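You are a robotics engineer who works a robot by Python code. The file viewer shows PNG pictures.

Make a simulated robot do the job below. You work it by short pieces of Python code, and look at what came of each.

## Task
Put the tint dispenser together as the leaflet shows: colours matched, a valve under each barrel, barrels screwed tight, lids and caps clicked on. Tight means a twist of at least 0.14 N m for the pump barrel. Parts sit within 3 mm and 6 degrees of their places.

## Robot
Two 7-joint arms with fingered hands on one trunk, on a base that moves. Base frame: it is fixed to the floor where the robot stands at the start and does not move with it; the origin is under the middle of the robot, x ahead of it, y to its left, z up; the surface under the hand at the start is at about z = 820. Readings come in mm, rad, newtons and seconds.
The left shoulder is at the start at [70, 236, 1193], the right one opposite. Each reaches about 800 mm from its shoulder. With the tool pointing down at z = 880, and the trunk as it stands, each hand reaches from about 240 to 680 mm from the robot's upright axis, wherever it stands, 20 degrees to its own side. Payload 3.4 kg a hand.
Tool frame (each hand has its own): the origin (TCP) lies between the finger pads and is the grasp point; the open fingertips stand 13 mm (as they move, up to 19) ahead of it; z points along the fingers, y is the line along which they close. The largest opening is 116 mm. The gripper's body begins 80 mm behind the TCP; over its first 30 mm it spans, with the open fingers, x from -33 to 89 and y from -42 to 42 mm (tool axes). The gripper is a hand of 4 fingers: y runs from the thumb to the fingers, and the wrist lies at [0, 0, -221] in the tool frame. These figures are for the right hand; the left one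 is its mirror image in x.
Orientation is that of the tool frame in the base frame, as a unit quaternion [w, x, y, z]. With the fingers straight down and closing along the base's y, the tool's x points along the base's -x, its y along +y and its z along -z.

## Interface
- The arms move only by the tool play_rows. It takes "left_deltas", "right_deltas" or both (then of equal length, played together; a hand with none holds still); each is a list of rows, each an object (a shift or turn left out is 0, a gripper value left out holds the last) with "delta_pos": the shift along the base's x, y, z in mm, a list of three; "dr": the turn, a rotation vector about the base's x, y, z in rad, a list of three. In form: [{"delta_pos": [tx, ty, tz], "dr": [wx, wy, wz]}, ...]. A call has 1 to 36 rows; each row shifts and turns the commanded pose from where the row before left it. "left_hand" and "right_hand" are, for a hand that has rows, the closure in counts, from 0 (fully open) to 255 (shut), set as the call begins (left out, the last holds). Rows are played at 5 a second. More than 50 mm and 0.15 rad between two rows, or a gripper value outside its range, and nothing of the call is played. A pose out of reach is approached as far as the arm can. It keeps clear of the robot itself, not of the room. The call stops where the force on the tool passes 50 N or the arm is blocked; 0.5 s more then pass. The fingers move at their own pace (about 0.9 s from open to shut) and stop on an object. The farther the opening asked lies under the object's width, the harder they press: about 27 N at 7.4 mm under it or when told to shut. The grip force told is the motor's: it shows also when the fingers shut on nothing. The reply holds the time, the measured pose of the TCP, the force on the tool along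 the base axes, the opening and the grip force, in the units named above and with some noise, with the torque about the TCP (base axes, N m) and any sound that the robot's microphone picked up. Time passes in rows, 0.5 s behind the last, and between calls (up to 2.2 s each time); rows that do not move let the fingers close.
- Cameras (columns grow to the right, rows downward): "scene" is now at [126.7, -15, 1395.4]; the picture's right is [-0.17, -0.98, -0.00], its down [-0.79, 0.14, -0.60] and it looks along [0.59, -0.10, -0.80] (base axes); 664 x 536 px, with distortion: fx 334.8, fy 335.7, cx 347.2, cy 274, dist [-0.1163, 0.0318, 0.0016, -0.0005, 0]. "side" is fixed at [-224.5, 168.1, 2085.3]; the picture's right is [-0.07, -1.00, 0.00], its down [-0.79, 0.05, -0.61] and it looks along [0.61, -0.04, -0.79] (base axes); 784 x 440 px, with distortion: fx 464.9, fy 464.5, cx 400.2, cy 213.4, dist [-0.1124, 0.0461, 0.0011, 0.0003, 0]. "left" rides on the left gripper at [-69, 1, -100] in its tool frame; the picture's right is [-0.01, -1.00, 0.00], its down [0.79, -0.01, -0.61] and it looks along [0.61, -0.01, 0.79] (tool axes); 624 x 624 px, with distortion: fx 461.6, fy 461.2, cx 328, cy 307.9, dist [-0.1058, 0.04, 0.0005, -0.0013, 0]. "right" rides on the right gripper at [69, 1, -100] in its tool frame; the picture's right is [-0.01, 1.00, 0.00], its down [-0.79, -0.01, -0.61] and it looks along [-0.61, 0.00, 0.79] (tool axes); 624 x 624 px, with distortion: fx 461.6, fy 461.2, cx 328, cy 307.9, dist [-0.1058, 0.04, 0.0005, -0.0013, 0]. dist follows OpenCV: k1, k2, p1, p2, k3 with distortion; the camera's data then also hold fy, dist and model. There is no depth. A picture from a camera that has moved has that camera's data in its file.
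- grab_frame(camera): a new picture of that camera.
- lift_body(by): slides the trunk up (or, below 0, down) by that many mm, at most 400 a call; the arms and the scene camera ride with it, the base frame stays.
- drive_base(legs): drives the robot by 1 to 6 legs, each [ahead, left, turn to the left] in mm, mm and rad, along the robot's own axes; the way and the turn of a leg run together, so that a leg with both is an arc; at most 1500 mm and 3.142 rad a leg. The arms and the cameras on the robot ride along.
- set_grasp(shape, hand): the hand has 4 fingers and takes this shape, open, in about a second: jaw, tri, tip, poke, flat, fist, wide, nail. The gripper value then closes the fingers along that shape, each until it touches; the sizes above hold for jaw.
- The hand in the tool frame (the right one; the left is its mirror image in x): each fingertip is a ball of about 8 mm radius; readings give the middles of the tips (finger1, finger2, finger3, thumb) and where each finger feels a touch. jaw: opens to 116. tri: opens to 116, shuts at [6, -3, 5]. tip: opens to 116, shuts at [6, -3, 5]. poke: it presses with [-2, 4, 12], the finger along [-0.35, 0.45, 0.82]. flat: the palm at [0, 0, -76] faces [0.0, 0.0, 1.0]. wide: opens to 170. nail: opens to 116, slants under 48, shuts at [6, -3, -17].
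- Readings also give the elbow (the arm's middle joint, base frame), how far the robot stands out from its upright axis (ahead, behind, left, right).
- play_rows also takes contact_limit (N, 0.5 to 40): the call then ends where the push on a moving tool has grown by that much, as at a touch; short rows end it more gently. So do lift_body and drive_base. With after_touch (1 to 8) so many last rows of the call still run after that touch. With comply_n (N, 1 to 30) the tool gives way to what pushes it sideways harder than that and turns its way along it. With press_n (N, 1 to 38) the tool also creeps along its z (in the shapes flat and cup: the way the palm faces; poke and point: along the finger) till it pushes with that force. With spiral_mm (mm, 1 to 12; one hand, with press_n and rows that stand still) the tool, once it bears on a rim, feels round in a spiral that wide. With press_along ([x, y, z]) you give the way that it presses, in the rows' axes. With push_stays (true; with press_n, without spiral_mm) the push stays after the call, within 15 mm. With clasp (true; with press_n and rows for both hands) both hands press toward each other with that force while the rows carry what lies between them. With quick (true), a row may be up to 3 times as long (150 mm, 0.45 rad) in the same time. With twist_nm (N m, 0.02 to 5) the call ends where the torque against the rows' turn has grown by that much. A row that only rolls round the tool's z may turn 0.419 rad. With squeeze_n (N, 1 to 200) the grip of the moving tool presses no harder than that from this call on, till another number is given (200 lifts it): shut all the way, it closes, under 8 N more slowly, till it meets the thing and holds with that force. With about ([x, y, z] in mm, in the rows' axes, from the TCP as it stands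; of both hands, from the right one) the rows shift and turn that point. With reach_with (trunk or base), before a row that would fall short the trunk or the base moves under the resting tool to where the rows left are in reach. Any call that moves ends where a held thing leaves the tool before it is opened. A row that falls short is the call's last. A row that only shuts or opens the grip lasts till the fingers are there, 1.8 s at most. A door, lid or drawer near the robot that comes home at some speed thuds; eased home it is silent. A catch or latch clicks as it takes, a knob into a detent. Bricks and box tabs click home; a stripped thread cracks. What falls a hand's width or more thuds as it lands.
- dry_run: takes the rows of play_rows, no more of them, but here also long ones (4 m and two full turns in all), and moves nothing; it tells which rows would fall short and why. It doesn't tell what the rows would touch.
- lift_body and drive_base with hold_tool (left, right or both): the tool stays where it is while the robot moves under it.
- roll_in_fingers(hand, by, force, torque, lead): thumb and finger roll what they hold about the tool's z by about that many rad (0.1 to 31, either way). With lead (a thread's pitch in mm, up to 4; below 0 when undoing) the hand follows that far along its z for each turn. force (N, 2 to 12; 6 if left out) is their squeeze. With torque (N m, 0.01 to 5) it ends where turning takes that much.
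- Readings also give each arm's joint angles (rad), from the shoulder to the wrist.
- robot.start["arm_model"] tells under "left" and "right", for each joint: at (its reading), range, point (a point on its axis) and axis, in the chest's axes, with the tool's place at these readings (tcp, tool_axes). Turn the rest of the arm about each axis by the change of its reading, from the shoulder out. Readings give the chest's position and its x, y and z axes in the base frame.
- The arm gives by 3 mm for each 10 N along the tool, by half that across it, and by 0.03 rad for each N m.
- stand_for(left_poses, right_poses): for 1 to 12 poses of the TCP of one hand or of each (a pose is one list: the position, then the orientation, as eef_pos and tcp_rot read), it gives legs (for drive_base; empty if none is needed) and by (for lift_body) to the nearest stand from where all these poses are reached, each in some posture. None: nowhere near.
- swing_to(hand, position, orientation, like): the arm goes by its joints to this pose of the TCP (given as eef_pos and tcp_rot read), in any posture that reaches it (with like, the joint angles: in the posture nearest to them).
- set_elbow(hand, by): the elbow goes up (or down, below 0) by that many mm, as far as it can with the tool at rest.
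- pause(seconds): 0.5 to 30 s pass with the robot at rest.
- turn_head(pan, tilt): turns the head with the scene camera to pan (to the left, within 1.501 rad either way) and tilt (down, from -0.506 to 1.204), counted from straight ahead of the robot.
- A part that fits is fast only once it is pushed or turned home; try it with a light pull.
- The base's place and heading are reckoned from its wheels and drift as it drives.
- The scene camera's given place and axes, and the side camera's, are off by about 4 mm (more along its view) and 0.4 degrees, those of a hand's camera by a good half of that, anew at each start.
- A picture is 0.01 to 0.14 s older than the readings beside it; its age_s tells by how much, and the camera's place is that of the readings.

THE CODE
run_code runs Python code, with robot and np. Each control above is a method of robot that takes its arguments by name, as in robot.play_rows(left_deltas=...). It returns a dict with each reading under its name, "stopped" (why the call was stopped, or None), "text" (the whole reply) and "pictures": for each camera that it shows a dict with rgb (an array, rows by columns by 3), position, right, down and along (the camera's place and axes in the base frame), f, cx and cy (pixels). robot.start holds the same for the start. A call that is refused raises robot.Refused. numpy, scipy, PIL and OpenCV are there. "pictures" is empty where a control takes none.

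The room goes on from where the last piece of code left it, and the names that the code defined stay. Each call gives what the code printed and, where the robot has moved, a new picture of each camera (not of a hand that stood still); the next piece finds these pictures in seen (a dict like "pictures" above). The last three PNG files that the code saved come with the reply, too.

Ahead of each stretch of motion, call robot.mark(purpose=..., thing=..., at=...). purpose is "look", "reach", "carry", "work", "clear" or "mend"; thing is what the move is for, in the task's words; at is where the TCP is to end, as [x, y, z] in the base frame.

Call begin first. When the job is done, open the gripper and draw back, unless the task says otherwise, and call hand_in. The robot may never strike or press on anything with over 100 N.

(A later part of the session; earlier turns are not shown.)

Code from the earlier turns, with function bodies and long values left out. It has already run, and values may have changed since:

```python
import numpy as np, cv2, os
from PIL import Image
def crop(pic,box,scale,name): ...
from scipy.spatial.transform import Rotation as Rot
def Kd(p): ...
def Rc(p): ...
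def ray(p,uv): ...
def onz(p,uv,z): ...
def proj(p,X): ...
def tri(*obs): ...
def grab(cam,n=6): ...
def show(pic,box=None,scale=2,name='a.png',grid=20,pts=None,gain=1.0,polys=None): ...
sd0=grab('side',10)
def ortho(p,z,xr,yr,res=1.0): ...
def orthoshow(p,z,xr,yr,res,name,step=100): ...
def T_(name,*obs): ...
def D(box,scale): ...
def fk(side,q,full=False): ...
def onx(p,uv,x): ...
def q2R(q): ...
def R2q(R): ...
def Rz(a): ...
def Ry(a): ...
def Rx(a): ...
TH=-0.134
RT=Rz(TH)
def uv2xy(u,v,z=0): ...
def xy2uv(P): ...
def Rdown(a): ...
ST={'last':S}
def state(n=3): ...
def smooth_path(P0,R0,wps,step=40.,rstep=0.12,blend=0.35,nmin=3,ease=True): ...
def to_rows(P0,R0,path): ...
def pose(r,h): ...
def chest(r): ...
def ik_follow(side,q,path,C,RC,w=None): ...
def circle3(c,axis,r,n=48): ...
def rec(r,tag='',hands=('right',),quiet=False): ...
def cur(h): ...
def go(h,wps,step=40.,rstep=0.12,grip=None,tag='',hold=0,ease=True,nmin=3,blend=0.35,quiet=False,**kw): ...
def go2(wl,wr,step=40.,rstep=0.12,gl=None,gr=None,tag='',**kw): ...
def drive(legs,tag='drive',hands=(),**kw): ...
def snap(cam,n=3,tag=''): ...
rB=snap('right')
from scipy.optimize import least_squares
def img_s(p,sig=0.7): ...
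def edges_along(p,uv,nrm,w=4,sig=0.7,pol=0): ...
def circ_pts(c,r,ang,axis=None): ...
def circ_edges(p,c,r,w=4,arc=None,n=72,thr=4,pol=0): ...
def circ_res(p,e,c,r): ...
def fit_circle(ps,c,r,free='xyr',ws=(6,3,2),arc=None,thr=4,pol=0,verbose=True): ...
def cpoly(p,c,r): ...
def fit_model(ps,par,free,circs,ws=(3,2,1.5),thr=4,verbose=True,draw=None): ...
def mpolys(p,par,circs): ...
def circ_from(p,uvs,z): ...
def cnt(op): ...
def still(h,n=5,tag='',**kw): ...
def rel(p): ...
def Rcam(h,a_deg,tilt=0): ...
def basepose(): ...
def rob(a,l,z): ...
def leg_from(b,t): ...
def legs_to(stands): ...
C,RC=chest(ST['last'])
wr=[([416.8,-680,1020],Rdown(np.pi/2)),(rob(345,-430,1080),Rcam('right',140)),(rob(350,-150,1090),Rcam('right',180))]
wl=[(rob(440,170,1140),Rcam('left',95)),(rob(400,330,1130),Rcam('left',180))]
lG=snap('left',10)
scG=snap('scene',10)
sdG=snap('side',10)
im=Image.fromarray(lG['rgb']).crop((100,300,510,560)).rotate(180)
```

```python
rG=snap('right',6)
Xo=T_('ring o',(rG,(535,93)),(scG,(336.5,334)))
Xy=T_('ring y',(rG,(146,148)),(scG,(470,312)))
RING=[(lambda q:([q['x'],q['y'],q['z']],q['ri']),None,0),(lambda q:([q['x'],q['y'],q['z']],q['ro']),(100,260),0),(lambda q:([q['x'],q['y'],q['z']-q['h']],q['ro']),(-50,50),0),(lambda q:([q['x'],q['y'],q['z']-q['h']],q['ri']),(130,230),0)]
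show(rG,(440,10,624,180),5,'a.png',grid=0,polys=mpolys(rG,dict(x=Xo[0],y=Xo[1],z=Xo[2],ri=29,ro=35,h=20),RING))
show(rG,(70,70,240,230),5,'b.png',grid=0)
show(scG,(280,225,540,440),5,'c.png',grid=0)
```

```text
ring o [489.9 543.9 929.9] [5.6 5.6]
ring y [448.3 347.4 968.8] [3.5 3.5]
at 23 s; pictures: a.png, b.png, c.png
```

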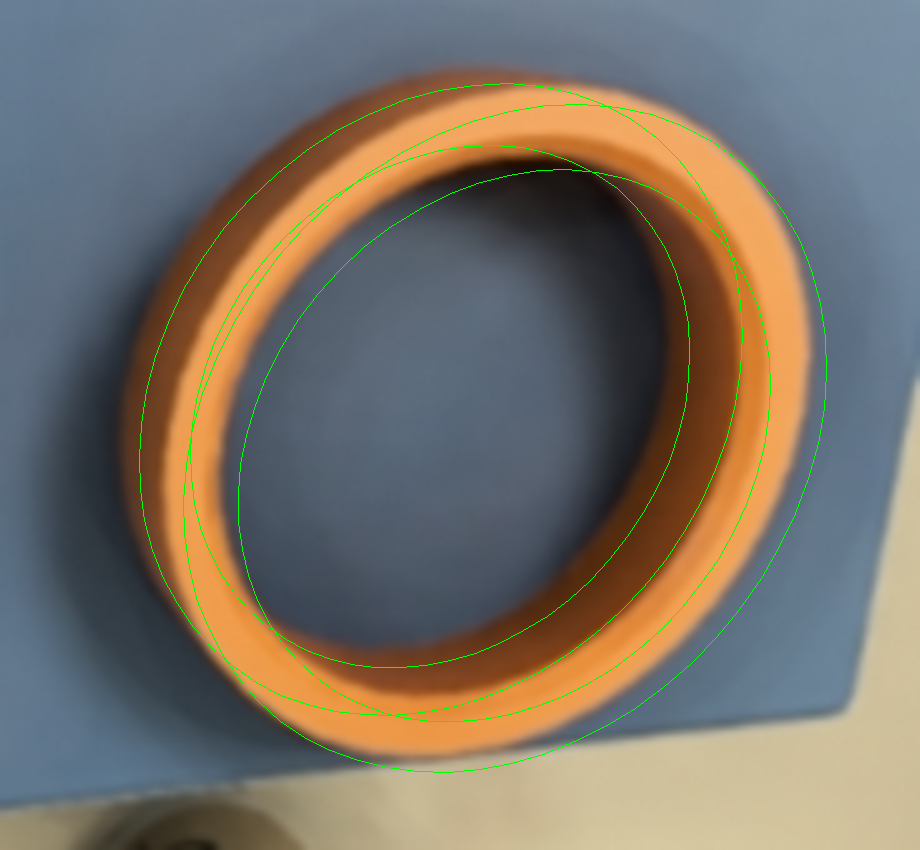

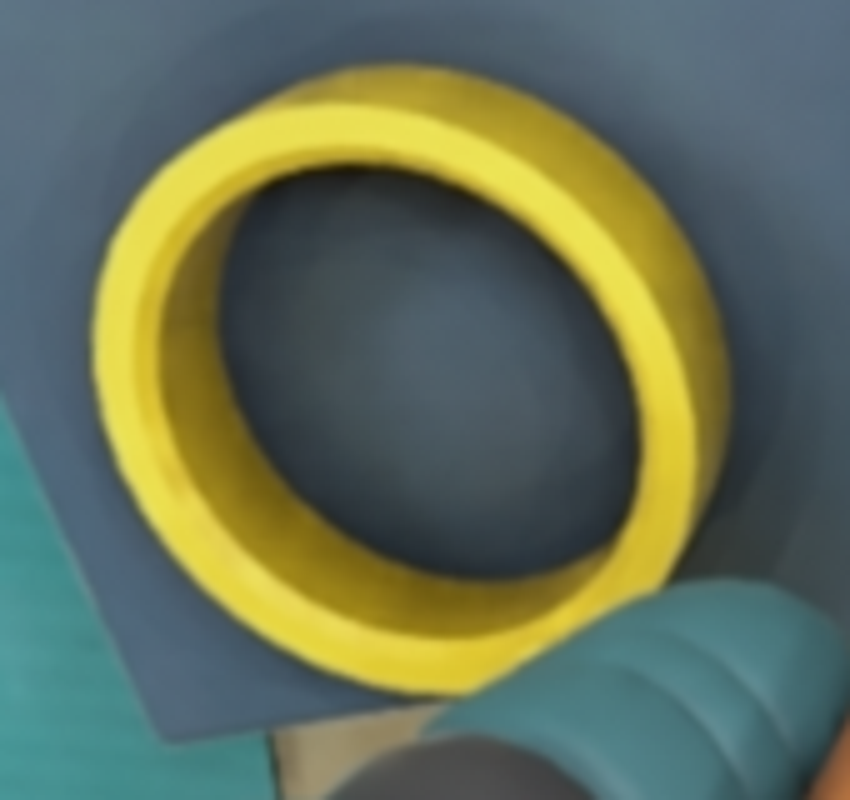

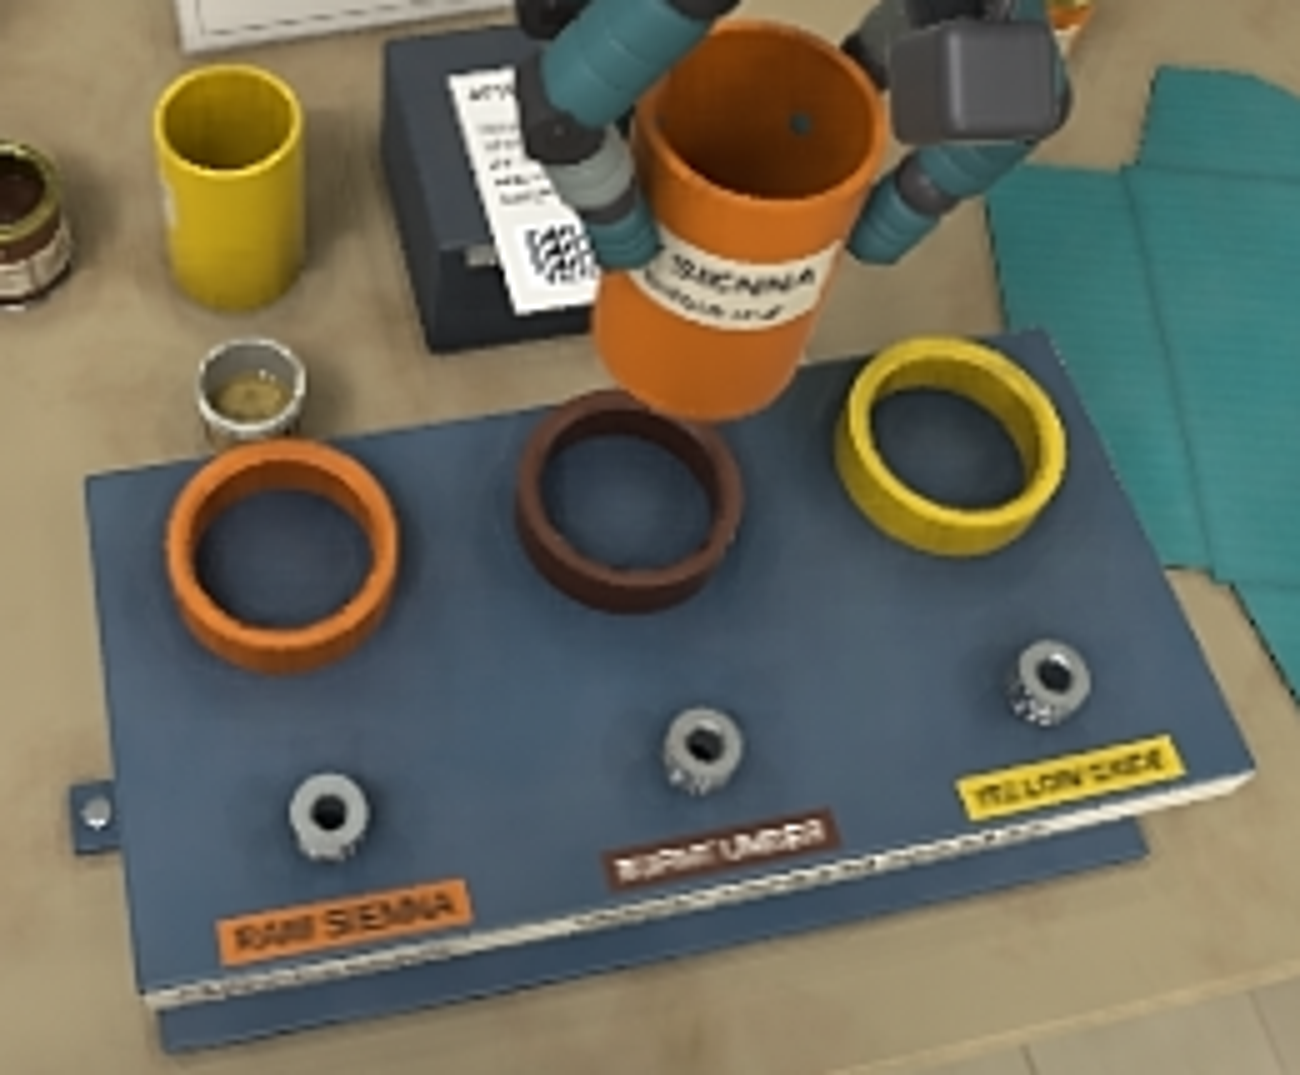

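```python
def inframe(p,R,t):
    q=dict(p)
    for k in ['right','down','along']: q[k]=R.T@np.array(p[k])
    q['position']=R.T@(np.array(p['position'])-t);return q
def objframe(q):
    return Rot.from_rotvec([-q.get('ay',0)/100,q.get('ax',0)/100,0]).as_matrix(),np.array([q['x'],q['y'],q['z']])
def fit_obj(ps,par,free,circs,ws=(4,3,2),thr=4,verbose=True,prior=None):
    "object frame at (x,y,z), axis leaning ax,ay (mm per 100). circs: (fn(par)->(dz,r), arc, pol)"
    if isinstance(ps,dict): ps=[ps]
    par=dict(par);free=free.split()
    for p in ps: img_s(p)
    for w in ws:
        E=[]
        for p in ps:
            pp=inframe(p,*objframe(par))
            for fn,arc,pol in circs:
                dz,r=fn(par);e=circ_edges(pp,[0,0,dz],r,w,arc,n=48,thr=thr,pol=pol)
                if len(e)>2:E.append((p,fn,e))
        def f(v):
            q=dict(par);q.update(zip(free,v));o=[]
            for p,fn,e in E:
                dz,r=fn(q);o.append(circ_res(inframe(p,*objframe(q)),e,[0,0,dz],r))
            return np.concatenate(o)
        o=least_squares(f,[par[k] for k in free],loss='cauchy',f_scale=0.5,diff_step=None,x_scale=1.0);par.update(zip(free,[float(v) for v in o.x]))
    res=f(o.x)
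    if verbose: print({k:round(float(v),2) for k,v in par.items()},'n',len(res),'inl',int((abs(res)<0.7).sum()),'med',round(float(np.median(abs(res))),2))
    return par
def opolys(p,par,circs,full=False):
    pp=inframe(p,*objframe(par));o=[]
    a0=np.arctan2(pp['position'][1],pp['position'][0])
    for fn,arc,_ in circs:
        dz,r=fn(par);a=(0,360) if (arc is None or full) else arc
        o.append(proj(pp,circ_pts([0,0,dz],r,a0+np.radians(np.linspace(a[0],a[1],50)))))
    return o
def oshow(p,par,circs,name,scale=None,m=15,extra=[],gain=1.0):
    pl=opolys(p,par,circs)+extra;a=np.vstack(pl);H,W=p['rgb'].shape[:2]
    box=(max(0,a[:,0].min()-m),max(0,a[:,1].min()-m),min(W,a[:,0].max()+m),min(H,a[:,1].max()+m))
    show(p,box,scale or max(1,min(10,int(600/max(box[2]-box[0],box[3]-box[1])))),name,grid=0,polys=pl,gain=gain)
CANO=[(lambda q:(0,q['ri']),None,0),(lambda q:(0,q['ro']),(100,260),0),(lambda q:(-q['h'],q['ro']),(-50,50),0)]
RINGO=[(lambda q:(0,q['ro']),None,0),(lambda q:(-q['h'],q['ro']),(-50,50),0),(lambda q:(-q['h'],q['ri']),(130,230),0),(lambda q:(-2.5,q['ri']),(120,240),0)]
d=D((440,10),5);c_,r_=circ_from(rG,[d(166,470),d(808,340),d(540,85),d(420,757)],930);print(c_,r_)
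ro_=fit_obj(rG,dict(x=c_[0],y=c_[1],z=930,ro=r_,ri=28.7,h=20),'x y ro ri h',RINGO)
d=D((70,70),5);c_,r_=circ_from(rG,[d(92,350),d(695,460),d(340,103),d(440,693)],930);print(c_,r_)
ry_=fit_obj(rG,dict(x=c_[0],y=c_[1],z=930,ro=r_,ri=28.7,h=20),'x y ro ri h',RINGO)
P,R=cur('right')
held=fit_obj(rG,dict(x=P[0]-1,y=P[1],z=P[2]+19,ax=0,ay=0,ri=25,ro=28,h=88.2),'x y z ax ay',CANO,ws=(8,4,2))
print(P)
oshow(rG,ro_,RINGO,'a.png');oshow(rG,held,CANO,'b.png')
def unwrap(p,par,r,z0,z1):
    a=np.radians(np.arange(0,360,0.5))+TH;zs=np.arange(z1,z0,-0.25);R,t=objframe(par)
    X=np.stack([np.cos(a)[None]*r+0*zs[:,None],np.sin(a)[None]*r+0*zs[:,None],zs[:,None]+0*a[None]],-1)
    W=X.reshape(-1,3)@R.T+t;uv=proj(p,W).astype(np.float32).reshape(len(zs),len(a),2)
    o=cv2.remap(p['rgb'],uv[...,0],uv[...,1],cv2.INTER_CUBIC)
    n=X.reshape(-1,3)*[1,1,0]@R.T;vis=((np.array(p['position'])-W)*n).sum(1).reshape(len(zs),len(a))>0
    o[~vis]=0;return o
c_,r_=circ_from(lG,[(396,245),(466,245),(431,211),(433,279)],908);print(c_,r_)
cb=fit_obj(lG,dict(x=c_[0],y=c_[1],z=908,ri=25,ro=28,h=88),'x y z',CANO,ws=(5,3,2))
Y=onz(scG,(325.5,248.5),908);cy=dict(x=Y[0],y=Y[1],z=908)
print(cy,onz(rG,(491,332),908))
U=[unwrap(rB,dict(x=416.5,y=-682,z=908.4),28,-70,-15),unwrap(rG,held,28,-70,-15),unwrap(lG,cb,28,-70,-15),unwrap(scG,cy,28,-70,-15)]
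show(np.vstack(U),None,1.2,'c.png',grid=60)
```

```text
[487.5 542.  930. ] 34.8779744554552
{'x': 487.63, 'y': 542.03, 'z': 930.0, 'ro': 34.84, 'ri': 28.48, 'h': 19.99} n 192 inl 187 med 0.11
[457.8 325.1 930. ] 34.851071141639935
{'x': 457.96, 'y': 325.04, 'z': 930.0, 'ro': 34.79, 'ri': 28.47, 'h': 20.25} n 187 inl 183 med 0.08
{'x': 467.93, 'y': 431.82, 'z': 1110.37, 'ax': -0.05, 'ay': 0.44, 'ri': 25.0, 'ro': 28.0, 'h': 88.2} n 142 inl 141 med 0.13
[ 470.1  432.1 1090.3]
[717.8 954.5 908. ] 30.100916382616607
{'x': 719.64, 'y': 953.69, 'z': 909.77, 'ri': 25.0, 'ro': 28.0, 'h': 88.0} n 125 inl 125 med 0.11
{'x': np.float64(686.2147893255308), 'y': np.float64(510.81635876955835), 'z': 908} [669.4 509.5 908. ]
at 23 s; pictures: a.png, b.png, c.png
```

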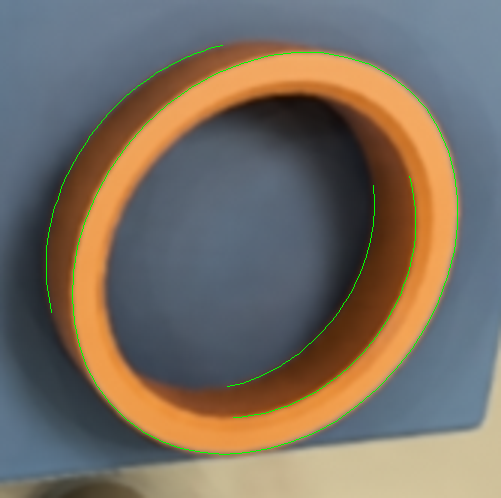

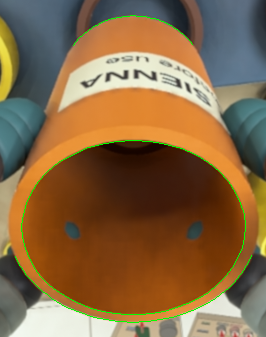

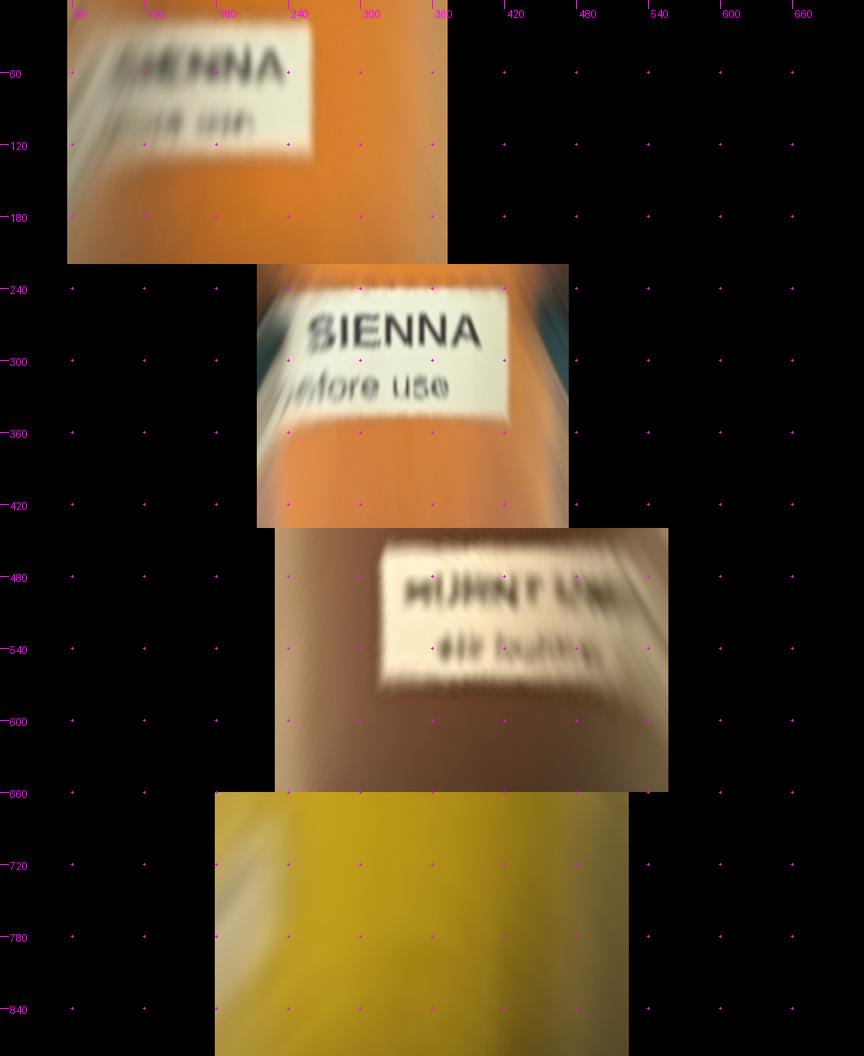

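```python
def axis_of(q): return objframe(q)[0][:,2]
def align_R(a,b=(0,0,1)):
    a=np.array(a,float)/np.linalg.norm(a);b=np.array(b,float)/np.linalg.norm(b);k=np.cross(a,b);n=np.linalg.norm(k)
    return np.eye(3) if n<1e-9 else Rot.from_rotvec(k/n*np.arctan2(n,a@b)).as_matrix()
def place_pose(h,X,axis,Xt,dyaw=0,axt=(0,0,1)):
    "TCP pose that brings the held point X (axis) to Xt, upright, turned by dyaw degrees"
    P,R=cur(h);G=Rz(np.radians(dyaw))@align_R(axis,axt);return np.array(Xt,float)+G@(P-np.array(X)),G@R
def opt(q,dz=0): R,t=objframe(q);return t+R[:,2]*dz
ro_=fit_obj(rG,dict(ro_,z=929),'x y ro ri h',RINGO)
Pn,Rn=place_pose('right',opt(held,-88.2),axis_of(held),[ro_['x'],ro_['y'],929+14],43)
robot.mark(purpose='carry',thing='orange canister',at=[float(Pn[0]),float(Pn[1]),978.])
go('right',[(Pn+[0,-8,30],Rn),(Pn,Rn)],step=30,tag='over ring')
rH=snap('right')
def carry_par(par,p_old,p_new):
    "object held rigidly to the camera"
    G=Rc(p_new).T@Rc(p_old);R,t=objframe(par);t2=np.array(p_new['position'])+G@(t-np.array(p_old['position']));a=G@R[:,2]
    return dict(par,x=t2[0],y=t2[1],z=t2[2],ax=100*a[0],ay=100*a[1])
held=fit_obj(rH,carry_par(held,rG,rH),'x y z ax ay',CANO)
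RINGN=[(lambda q:(0,q['ro']),(-75,75),0)]
r2=fit_obj(rH,ro_,'x y',RINGN);r3=fit_obj(rH,ro_,'x y z',RINGN)
print('bottom',opt(held,-88.2))
show(rH,(200,30,460,250),4,'a.png',grid=0,polys=opolys(rH,held,CANO)+opolys(rH,r2,RINGN))
```

```text
{'x': 487.95, 'y': 542.39, 'z': 929.0, 'ro': 34.98, 'ri': 28.58, 'h': 20.06} n 192 inl 187 med 0.11
[over ring] t=26.1 stopped=None base=[143.9, 628.0, -0.14] chestz=1190.9
  right: pos=[486.1, 522.1, 1047.8] z=[-0.0, 0.002, -1.0] yawT=-150.2 F=[-0.3, 0.4, -0.2] T=[0.01, 0.0, 0.01] open=39.7 grip=20.1 q=[-1.147, 2.559, 1.426, 2.101, -1.22, 1.471, 2.524] elb=[388.8, 230.1, 1287.3]
   * right_touch: [[17.3, 25.0, 3.7], [-14.9, 20.4, 4.0], [-14.8, -17.9, 4.2], [16.7, -24.3, 4.0]]
   * right hand out of reach, approached as far as the arm can: row 8 (row 8: joint 1, 2 at its end (1 is at the shoulder); short by 20.0 mm and 0.07 rad)
   * right joints allow a turn about the tool's z of: [0.349, -5.411]
{'x': 483.95, 'y': 520.9, 'z': 1068.84, 'ax': 0.25, 'ay': -0.57, 'ri': 25.0, 'ro': 28.0, 'h': 88.2} n 142 inl 135 med 0.15
{'x': 488.53, 'y': 544.76, 'z': 929.0, 'ro': 34.98, 'ri': 28.58, 'h': 20.06} n 33 inl 30 med 0.1
{'x': 488.16, 'y': 544.15, 'z': 931.94, 'ro': 34.98, 'ri': 28.58, 'h': 20.06} n 33 inl 31 med 0.12
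bottom [483.7 521.4 980.6]
at 26 s; pictures: scene, right, side, a.png
```

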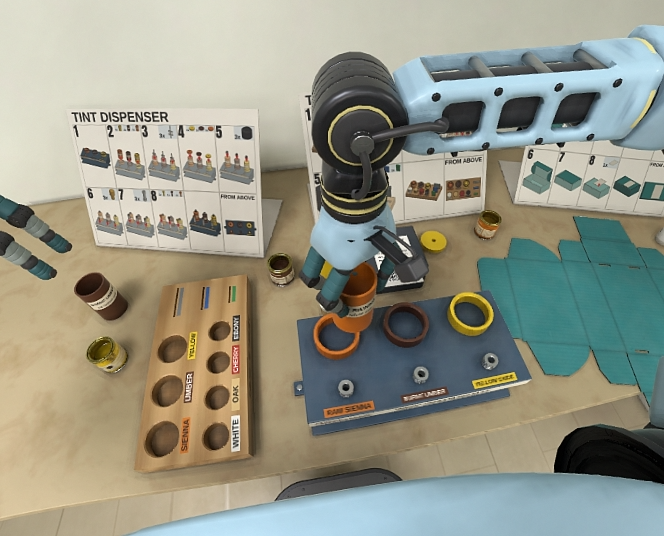

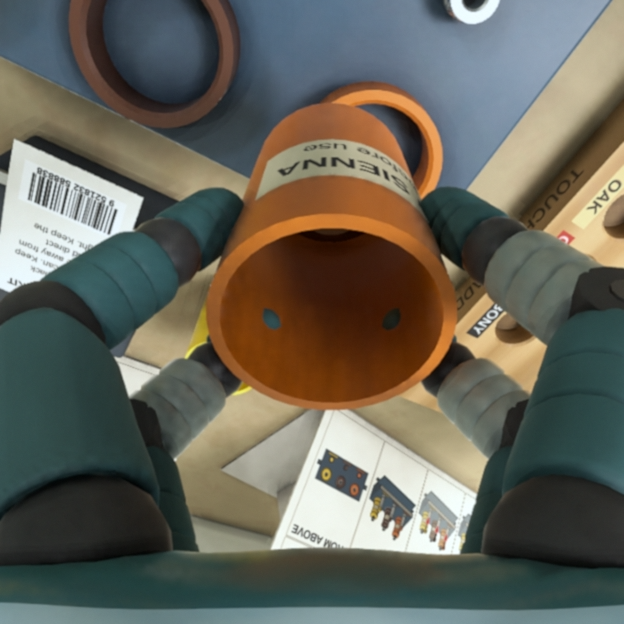

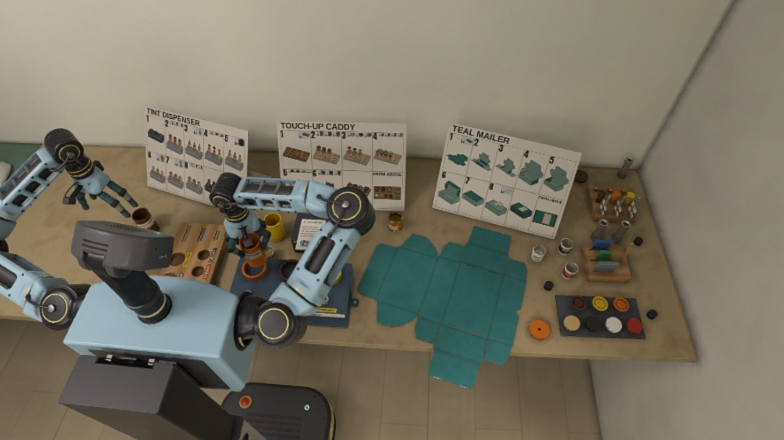

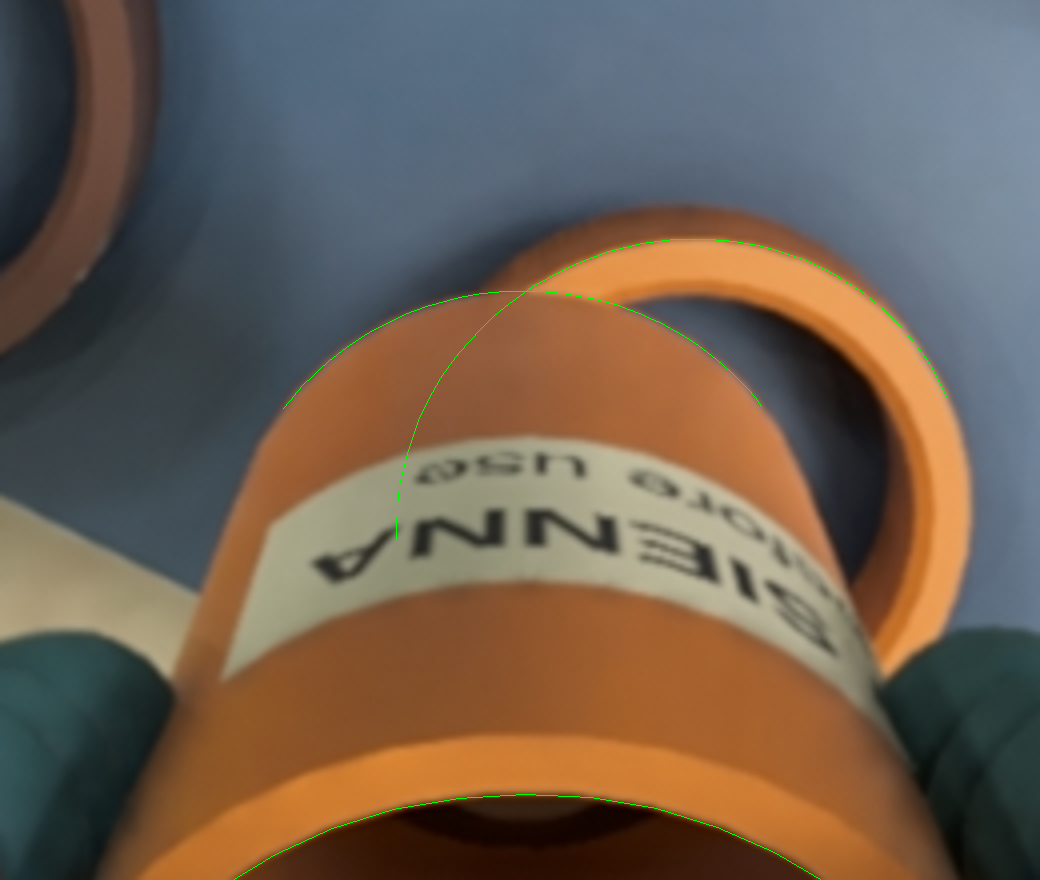

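```python
def sim(h,wps,dbase=(0,0,0),q=None,start=None,every=3,step=30,rstep=0.12,quiet=False):
    C,RC=chest(ST['last']);d=np.array(dbase,float);P0,R0=start if start is not None else cur(h)
    path=smooth_path(P0+d,R0,wps,step,rstep)
    o=ik_follow(h,q if q is not None else ST['last'][h+'_joint angles'],path,C+d,RC)
    if not quiet:
        for i in list(range(0,len(o)-1,every))+[len(o)-1]:
            qq,pts,e=o[i];print(h[0],xy2uv(path[i][0]),np.round(qq,2).tolist(),'elbow',xy2uv(pts[3]),round(e,1))
    return o
Pn,Rn=place_pose('right',opt(held,-88.2),axis_of(held),[r2['x'],r2['y'],929+14],5.5)
for dv in [60,100]:
    print(dv);o=sim('right',[(Pn,Rn),(Pn-[0,0,36],Rn)],uv2xy(0,dv))
```

```text
60
r [ 412.2  635.6 1040.7] [-1.15, 2.54, 1.41, 2.12, -1.24, 1.46, 2.49] elbow [ 352.1  337.5 1285.5] 0.0
r [413.3 606.7 983.9] [-1.15, 2.46, 1.21, 2.2, -1.36, 1.32, 2.39] elbow [ 343.9  319.  1276.1] 0.0
r [413.3 606.7 974.2] [-1.15, 2.47, 1.18, 2.2, -1.37, 1.29, 2.39] elbow [ 345.5  321.1 1275.8] 0.0
100
r [ 412.1  675.2 1044.2] [-1.15, 2.53, 1.42, 2.11, -1.23, 1.47, 2.5] elbow [ 351.6  376.8 1285.6] 0.0
r [ 413.1  619.2 1014.6] [-1.15, 2.33, 1.31, 2.23, -1.32, 1.44, 2.33] elbow [ 323.   330.3 1269.7] 0.0
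r [413.3 606.7 974.2] [-1.15, 2.31, 1.16, 2.26, -1.41, 1.33, 2.3] elbow [ 320.2  325.2 1264.2] 0.0
at 26 s; pictures: none, as the robot has not moved
```

```python
robot.mark(purpose='carry',thing='orange canister',at=[float(Pn[0]),float(Pn[1]),978.])
drive([[0,75,0]],hands=('right',),hold_tool='right')
rI=snap('right')
held=fit_obj(rI,carry_par(held,rH,rI),'x y z ax ay',CANO)
r2=fit_obj(rI,r2,'x y',RINGN,ws=(8,4,2))
Pn,Rn=place_pose('right',opt(held,-88.2),axis_of(held),[r2['x'],r2['y'],929+10],5.5)
go('right',[(Pn,Rn)],step=20,tag='over ring')
rJ=snap('right')
held=fit_obj(rJ,carry_par(held,rI,rJ),'x y z ax ay',CANO)
r2=fit_obj(rJ,r2,'x y',RINGN);r3=fit_obj(rJ,r2,'x y z',RINGN)
print('bottom',opt(held,-88.2))
show(rJ,(200,30,460,250),3,'a.png',grid=0,polys=opolys(rJ,held,CANO)+opolys(rJ,r2,RINGN))
```

```text
[drive] t=29.2 stopped=None base=[159.0, 707.2, -0.144] chestz=1191.2
  right: pos=[485.7, 521.8, 1047.6] z=[-0.0, 0.002, -1.0] yawT=-150.2 F=[0.8, 0.8, -1.4] T=[0.03, 0.01, -0.02] open=39.7 grip=19.9 q=[-1.129, 2.269, 1.396, 2.234, -1.246, 1.527, 2.377] elb=[346.4, 245.5, 1273.2]
   * right_touch: [[17.1, 25.3, 3.8], [-14.7, 20.0, 3.7], [-15.1, -17.4, 4.0], [17.2, -23.8, 3.4]]
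{'x': 483.64, 'y': 520.47, 'z': 1068.66, 'ax': 0.25, 'ay': -0.62, 'ri': 25.0, 'ro': 28.0, 'h': 88.2} n 141 inl 132 med 0.12
{'x': 488.87, 'y': 545.38, 'z': 929.0, 'ro': 34.98, 'ri': 28.58, 'h': 20.06} n 31 inl 29 med 0.1
[over ring] t=30.9 stopped=None base=[159.0, 707.2, -0.144] chestz=1192.9
  right: pos=[491.4, 545.3, 1007.6] z=[0.0, -0.002, -1.0] yawT=-145.1 F=[-0.5, 0.8, -1.1] T=[-0.02, -0.01, 0.02] open=39.6 grip=13.7 q=[-1.035, 2.419, 1.168, 2.222, -1.271, 1.316, 2.335] elb=[367.9, 274.0, 1295.4]
   * right_touch: [[17.0, 24.6, 3.8], [-15.8, 20.0, 4.8], [-15.5, -17.8, 3.7], [16.9, -23.4, 3.5]]
   * right joints allow a turn about the tool's z of: [0.698, -5.236]
{'x': 488.23, 'y': 544.31, 'z': 1027.13, 'ax': 0.33, 'ay': 0.38, 'ri': 25.0, 'ro': 28.0, 'h': 88.2} n 143 inl 140 med 0.15
{'x': 488.16, 'y': 543.73, 'z': 929.0, 'ro': 34.98, 'ri': 28.58, 'h': 20.06} n 47 inl 43 med 0.22
{'x': 487.97, 'y': 543.6, 'z': 930.56, 'ro': 34.98, 'ri': 28.58, 'h': 20.06} n 47 inl 44 med 0.14
bottom [487.9 544.  938.9]
at 31 s; pictures: scene, right, left, side, a.png
```

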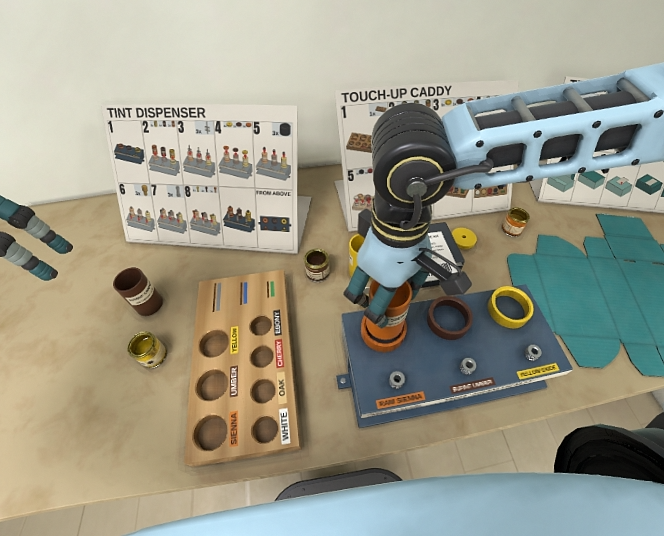

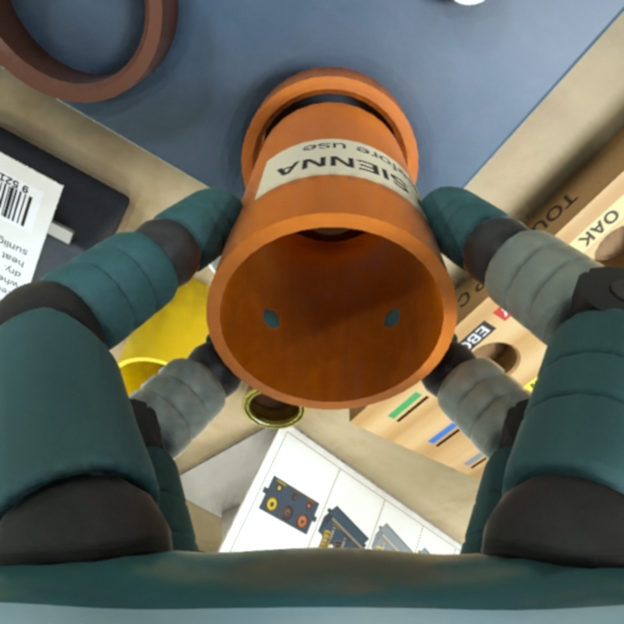

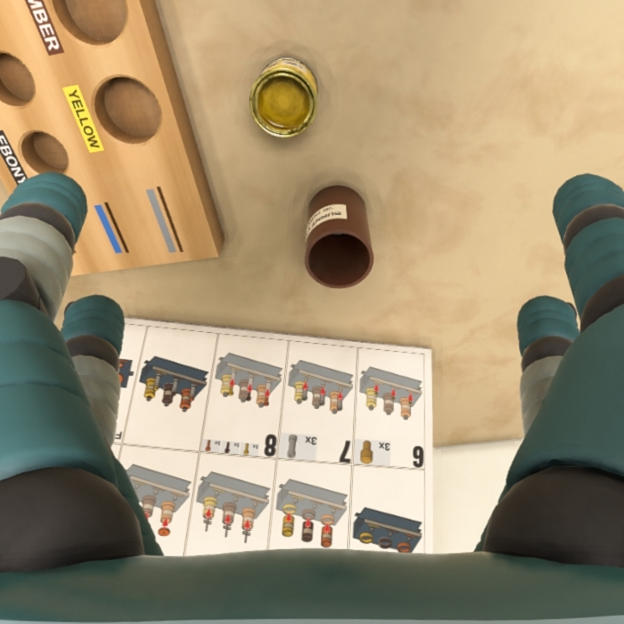

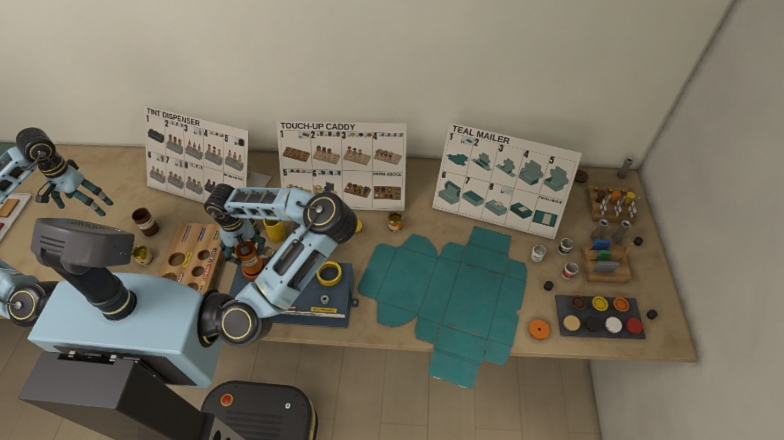

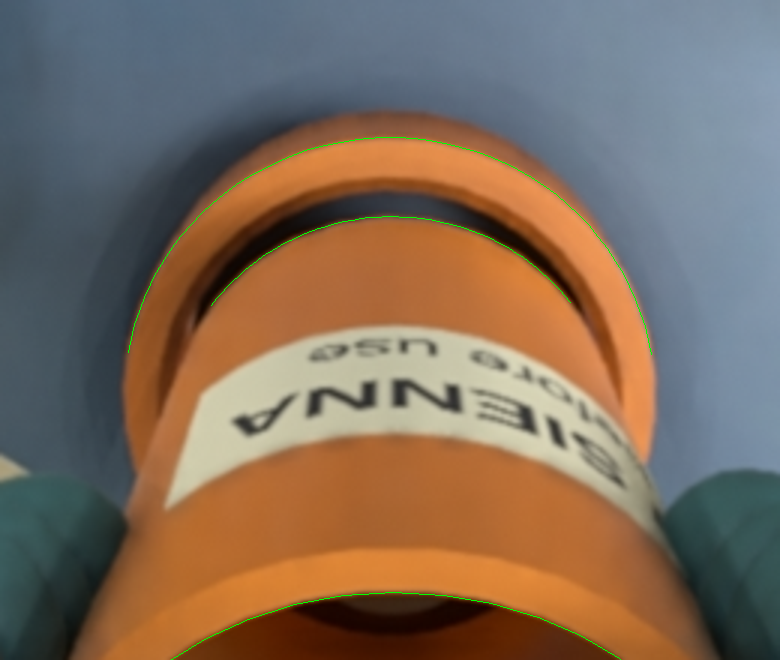

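```python
def lin(h,d,n,tag='',hold=0,quiet=False,dr=None,**kw):
    rows=[{'delta_pos':[float(x)/n for x in d]} if dr is None else {'delta_pos':[float(x)/n for x in d],'dr':[float(x)/n for x in dr]} for _ in range(n)]+[{'delta_pos':[0,0,0]}]*hold
    return rec(robot.play_rows(**{h+'_deltas':rows},**kw),tag,(h,),quiet)
lin('right',[0.1,-0.4,-34],11,'insert',contact_limit=8)
rK=snap('right')
held=fit_obj(rK,carry_par(held,rJ,rK),'x y z ax ay',CANO[:2])
print('bottom',opt(held,-88.2))
```

```text
[insert] t=33.8 stopped=stopped in row 11 (right hand): the force on the tool changed by as much as was asked; the commanded pose now lies on the row's line, as far along as the tool got base=[159.0, 707.2, -0.144] chestz=1192.0
  right: pos=[490.1, 545.2, 978.2] z=[0.0, -0.002, -1.0] yawT=-145.1 F=[0.9, -0.3, 0.6] T=[0.01, 0.02, 0.03] open=39.4 grip=18.8 q=[-1.016, 2.461, 1.056, 2.229, -1.309, 1.211, 2.346] elb=[372.4, 279.6, 1303.6]
   * right_touch: [[17.4, 25.2, 4.4], [-15.5, 19.5, 4.1], [-14.8, -18.1, 4.1], [16.8, -24.1, 4.0]]
   * right joints allow a turn about the tool's z of: [0.698, -5.236]
   * stopped in row 11 (right hand): the force on the tool changed by as much as was asked; the commanded pose now lies on the row's line, as far along as the tool got
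{'x': 488.45, 'y': 544.78, 'z': 999.3, 'ax': 0.15, 'ay': -0.05, 'ri': 25.0, 'ro': 28.0, 'h': 88.2} n 94 inl 93 med 0.19
bottom [488.3 544.8 911.1]
at 34 s; pictures: scene, right, side
```

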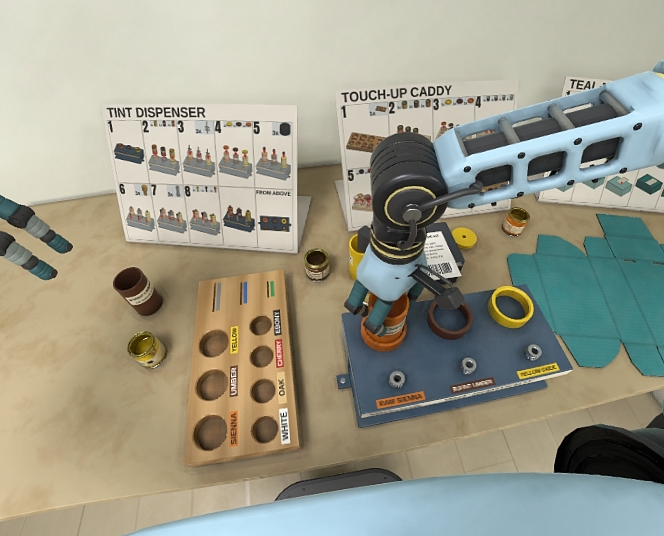

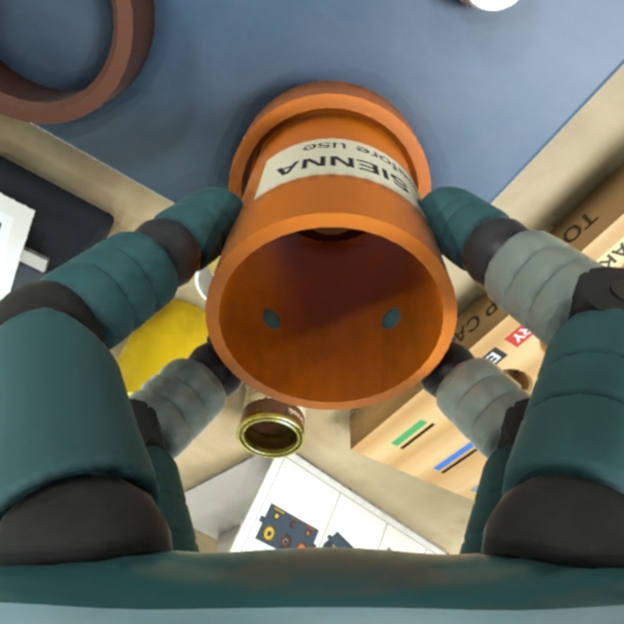

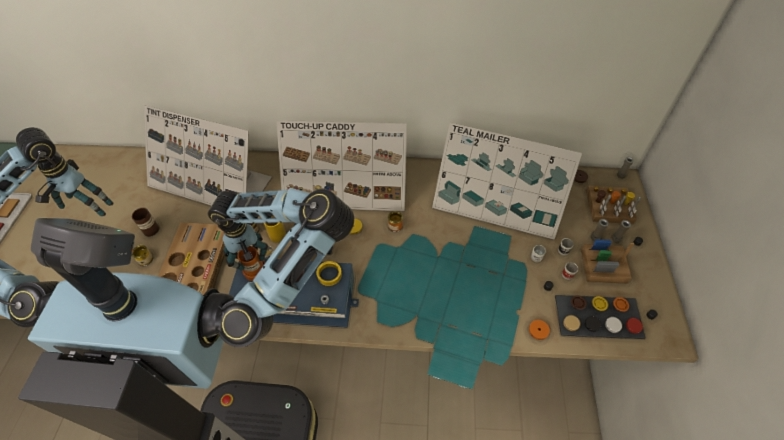

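```python
C,RC=chest(ST['last'])
def ik_at(h,P,R,q0,C=None,RC=None):
    if C is None: C,RC=chest(ST['last'])
    return ik_follow(h,q0,[(np.array(P,float),R)]*4,C,RC)[-1]
Pt=rob(520,-330,1100);Rt=Rcam('right',180)
qT,pts,e=ik_at('right',Pt,Rt,[1.7,0.75,-1.5,1.2,-1.4,1.8,1.9]);print(np.round(qT,2).tolist(),xy2uv(pts[3]),e)
P,R=cur('right')
o=sim('right',[(P+[0,0,90],R)],every=9);q0=o[-1][0]
for f in np.linspace(0,1,9):
    q=q0+(qT-q0)*f;P_,R_,pts,_=fk('right',q,True);print(xy2uv(RC@P_+C),np.round((RC@R_)[:,2],2).tolist(),'elbow',xy2uv(RC@pts[3]+C))
print('--- cartesian')
o=sim('right',[(P+[0,0,80],R),(rob(380,-400,1060),Rcam('right',190)),(Pt,Rt)],every=3)
```

```text
[1.8, 0.95, -1.5, 1.4, -1.48, 1.84, 2.04] [ 307.2  279.8 1236.7] 0.0020676990508607883
r [412.9 605.8 988.2] [-1.0, 2.45, 1.07, 2.23, -1.28, 1.23, 2.33] elbow [ 327.3  329.1 1303.5] 0.0
r [ 412.9  605.8 1068.2] [-0.87, 2.41, 1.2, 2.17, -1.08, 1.4, 2.26] elbow [ 306.   323.3 1328.1] 0.0
[ 412.9  605.8 1068.2] [0.0, -0.0, -1.0] elbow [ 306.   323.3 1328.1]
[ 473.3  491.9 1110.5] [0.11, -0.09, -0.99] elbow [ 240.   282.8 1342.3]
[ 486.3  385.2 1139.9] [0.17, -0.08, -0.98] elbow [ 181.5  249.3 1323.4]
[ 478.   310.4 1135.7] [0.21, 0.01, -0.98] elbow [ 146.3  225.5 1280.2]
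[ 477.1  280.7 1105.2] [0.22, 0.14, -0.97] elbow [ 143.2  213.4 1228.8]
[ 494.7  293.3 1072.1] [0.19, 0.26, -0.95] elbow [ 171.1  213.7 1188. ]
[ 524.2  331.1 1055.9] [0.12, 0.3, -0.95] elbow [ 219.1  226.1 1172.7]
[ 554.4  369.5 1064.3] [0.04, 0.22, -0.98] elbow [ 270.3  249.  1189.9]
[ 579.7  386.9 1100. ] [0.0, -0.0, -1.0] elbow [ 307.2  279.8 1236.7]
--- cartesian
r [412.9 605.8 988. ] [-1.0, 2.45, 1.07, 2.23, -1.28, 1.23, 2.33] elbow [ 327.3  329.1 1303.5] 0.0
r [ 413.9  594.5 1055.3] [-0.88, 2.37, 1.16, 2.19, -1.12, 1.38, 2.26] elbow [ 302.8  314.5 1321.3] 0.0
r [ 421.7  509.5 1058.8] [-0.81, 2.07, 1.07, 2.24, -1.19, 1.51, 2.17] elbow [ 250.3  257.7 1288.9] 0.0
r [ 429.7  421.4 1059.4] [-0.75, 1.8, 1.0, 2.18, -1.3, 1.66, 2.04] elbow [ 199.5  224.8 1245.5] 0.0
r [ 438.6  335.1 1060.2] [-0.72, 1.63, 0.98, 2.03, -1.41, 1.78, 1.89] elbow [ 167.5  213.9 1212.7] 0.0
r [ 502.8  349.4 1078.1] [-0.79, 1.92, 0.97, 1.77, -1.3, 1.67, 1.95] elbow [ 222.3  236.1 1262.4] 0.0
r [ 571.2  382.8 1097.6] [-0.9, 2.22, 1.01, 1.45, -1.19, 1.61, 1.98] elbow [ 284.3  282.5 1295.6] 0.0
r [ 579.8  386.9 1100. ] [-0.92, 2.26, 1.01, 1.4, -1.17, 1.61, 1.98] elbow [ 291.9  289.6 1297.8] 0.0
at 34 s; pictures: none, as the robot has not moved
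```

```python
def release(h,op,wps,wait=3,step=40,rstep=0.12,tag='release',**kw):
    P0,R0=cur(h);rows=[{'delta_pos':[0,0,0]}]*wait+to_rows(P0,R0,smooth_path(P0,R0,wps,step,rstep))
    return rec(robot.play_rows(**{h+'_deltas':rows,h+'_hand':cnt(op)},**kw),tag,(h,))
robot.mark(purpose='clear',thing='orange canister',at=[float(x) for x in Pt])
P,R=cur('right')
release('right',75,[(P+[0,0,90],R)])
rL=snap('right')
rec(robot.swing_to(hand='right',position=[float(x) for x in Pt],orientation=[float(x) for x in R2q(Rt)],like=[float(x) for x in qT]),'swing')
rM=snap('right');lM=snap('left');scM=snap('scene')
cb=fit_obj(lM,cb,'x y z',CANO,ws=(6,3,2))
co=fit_obj(rL,dict(held,ax=0,ay=0),'x y z',CANO[:2]);co2=fit_obj(rL,co,'x y z ax ay',CANO[:2])
o=sim('left',[([cb['x'],cb['y'],985],Rcam('left',200)),([cb['x'],cb['y'],889],None)],every=4)
```

```text
[release] t=36.8 stopped=None base=[159.0, 707.2, -0.144] chestz=1192.9
  right: pos=[490.0, 545.5, 1069.9] z=[0.003, -0.003, -1.0] yawT=-144.4 F=[-0.5, 0.2, 0.6] T=[0.01, 0.01, 0.03] open=74.5 grip=0.0 q=[-0.857, 2.421, 1.19, 2.173, -1.073, 1.389, 2.253] elb=[346.0, 278.2, 1330.4]
   * right joints allow a turn about the tool's z of: [0.873, -5.236]
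[swing] t=41.5 stopped=None base=[159.0, 707.2, -0.144] chestz=1191.9
  right: pos=[627.0, 306.5, 1100.7] z=[0.0, 0.0, -1.0] yawT=179.9 F=[0.6, -0.3, 0.2] T=[-0.02, 0.0, -0.02] open=74.5 grip=0.1 q=[1.81, 0.951, -1.506, 1.421, -1.47, 1.845, 2.054] elb=[341.1, 234.2, 1238.7]
{'x': 717.97, 'y': 955.46, 'z': 908.95, 'ri': 25.0, 'ro': 28.0, 'h': 88.0} n 122 inl 119 med 0.1
{'x': 487.56, 'y': 544.42, 'z': 997.94, 'ax': 0.0, 'ay': 0.0, 'ri': 25.0, 'ro': 28.0, 'h': 88.2} n 96 inl 95 med 0.1
{'x': 487.51, 'y': 544.38, 'z': 998.16, 'ax': 0.66, 'ay': 0.09, 'ri': 25.0, 'ro': 28.0, 'h': 88.2} n 96 inl 95 med 0.08
l [ 465.5 1048.6 1123. ] [2.09, 1.27, -1.68, 1.92, -1.28, 1.89, 2.15] elbow [ 228.  1210.  1242.8] 0.0
l [ 534.1 1045.2 1043. ] [1.93, 1.13, -1.79, 1.73, -1.41, 1.65, 2.32] elbow [ 268.6 1192.  1235.2] 0.0
l [ 583.9 1042.8  946.5] [1.73, 0.97, -1.87, 1.5, -1.47, 1.42, 2.44] elbow [ 308.8 1166.9 1211.6] 0.0
l [ 583.9 1042.8  889. ] [1.63, 0.94, -1.9, 1.47, -1.51, 1.29, 2.44] elbow [ 315.5 1162.  1192.6] 0.0
at 42 s; pictures: scene, right, side
```

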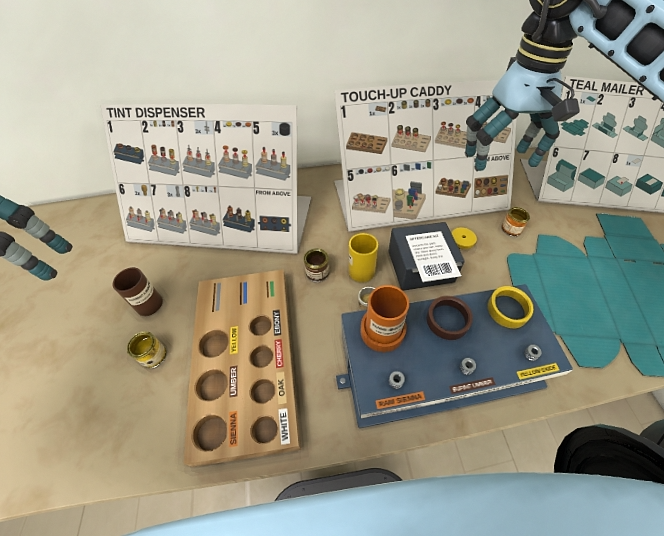

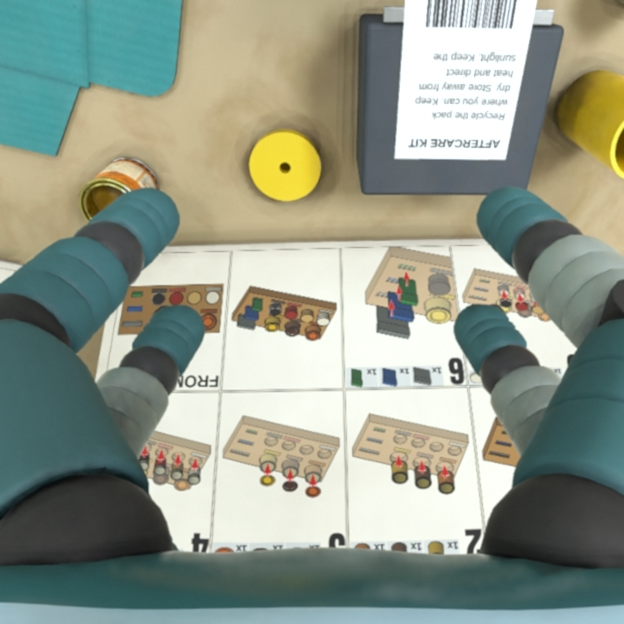

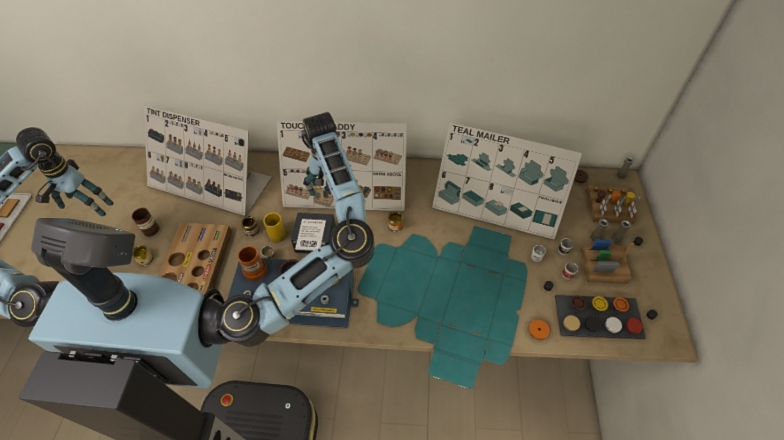

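```python
Rb=Rcam('left',200)
robot.mark(purpose='reach',thing='brown canister',at=[cb['x'],cb['y'],889.])
go('left',[([cb['x']-10,cb['y'],1000],Rb),([cb['x'],cb['y'],950],Rb)],step=40,grip=cnt(88),tag='hover')
lN=snap('left')
cb=fit_obj(lN,cb,'x y z',CANO,ws=(8,4,2))
t,Rr=rel(lN);print(t)
go('left',[([cb['x'],cb['y'],889],Rb)],step=25,tag='down')
lO=snap('left')
cb2=fit_obj(lO,cb,'x y z',CANO,ws=(8,4,2))
show(np.vstack([unwrap(lN,cb,28,-70,-15)]),None,1.2,'c.png',grid=60)
```

```text
[hover] t=43.7 stopped=None base=[159.0, 707.2, -0.144] chestz=1191.7
  left: pos=[718.7, 956.9, 951.3] z=[-0.006, -0.001, -1.0] yawT=20.0 F=[0.4, 0.1, 0.4] T=[-0.03, 0.0, 0.02] open=89.3 grip=0.0 q=[1.737, 0.986, -1.855, 1.518, -1.47, 1.431, 2.436] elb=[457.6, 1114.6, 1213.2]
   * left joints allow a turn about the tool's z of: [5.411, -0.524]
{'x': 720.46, 'y': 953.62, 'z': 911.09, 'ri': 25.0, 'ro': 28.0, 'h': 88.0} n 144 inl 142 med 0.1
[-70.2   0.  -99.8]
[down] t=45.4 stopped=None base=[159.0, 707.2, -0.144] chestz=1191.6
  left: pos=[719.6, 952.6, 889.6] z=[0.003, -0.006, -1.0] yawT=20.0 F=[-1.2, -1.4, -0.2] T=[0.0, -0.02, -0.01] open=89.3 grip=0.1 q=[1.614, 0.949, -1.881, 1.478, -1.518, 1.292, 2.44] elb=[468.3, 1108.0, 1192.2]
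   * left joints allow a turn about the tool's z of: [5.411, -0.524]
{'x': 721.01, 'y': 953.53, 'z': 911.37, 'ri': 25.0, 'ro': 28.0, 'h': 88.0} n 144 inl 122 med 0.19
at 45 s; pictures: scene, left, side, c.png
```

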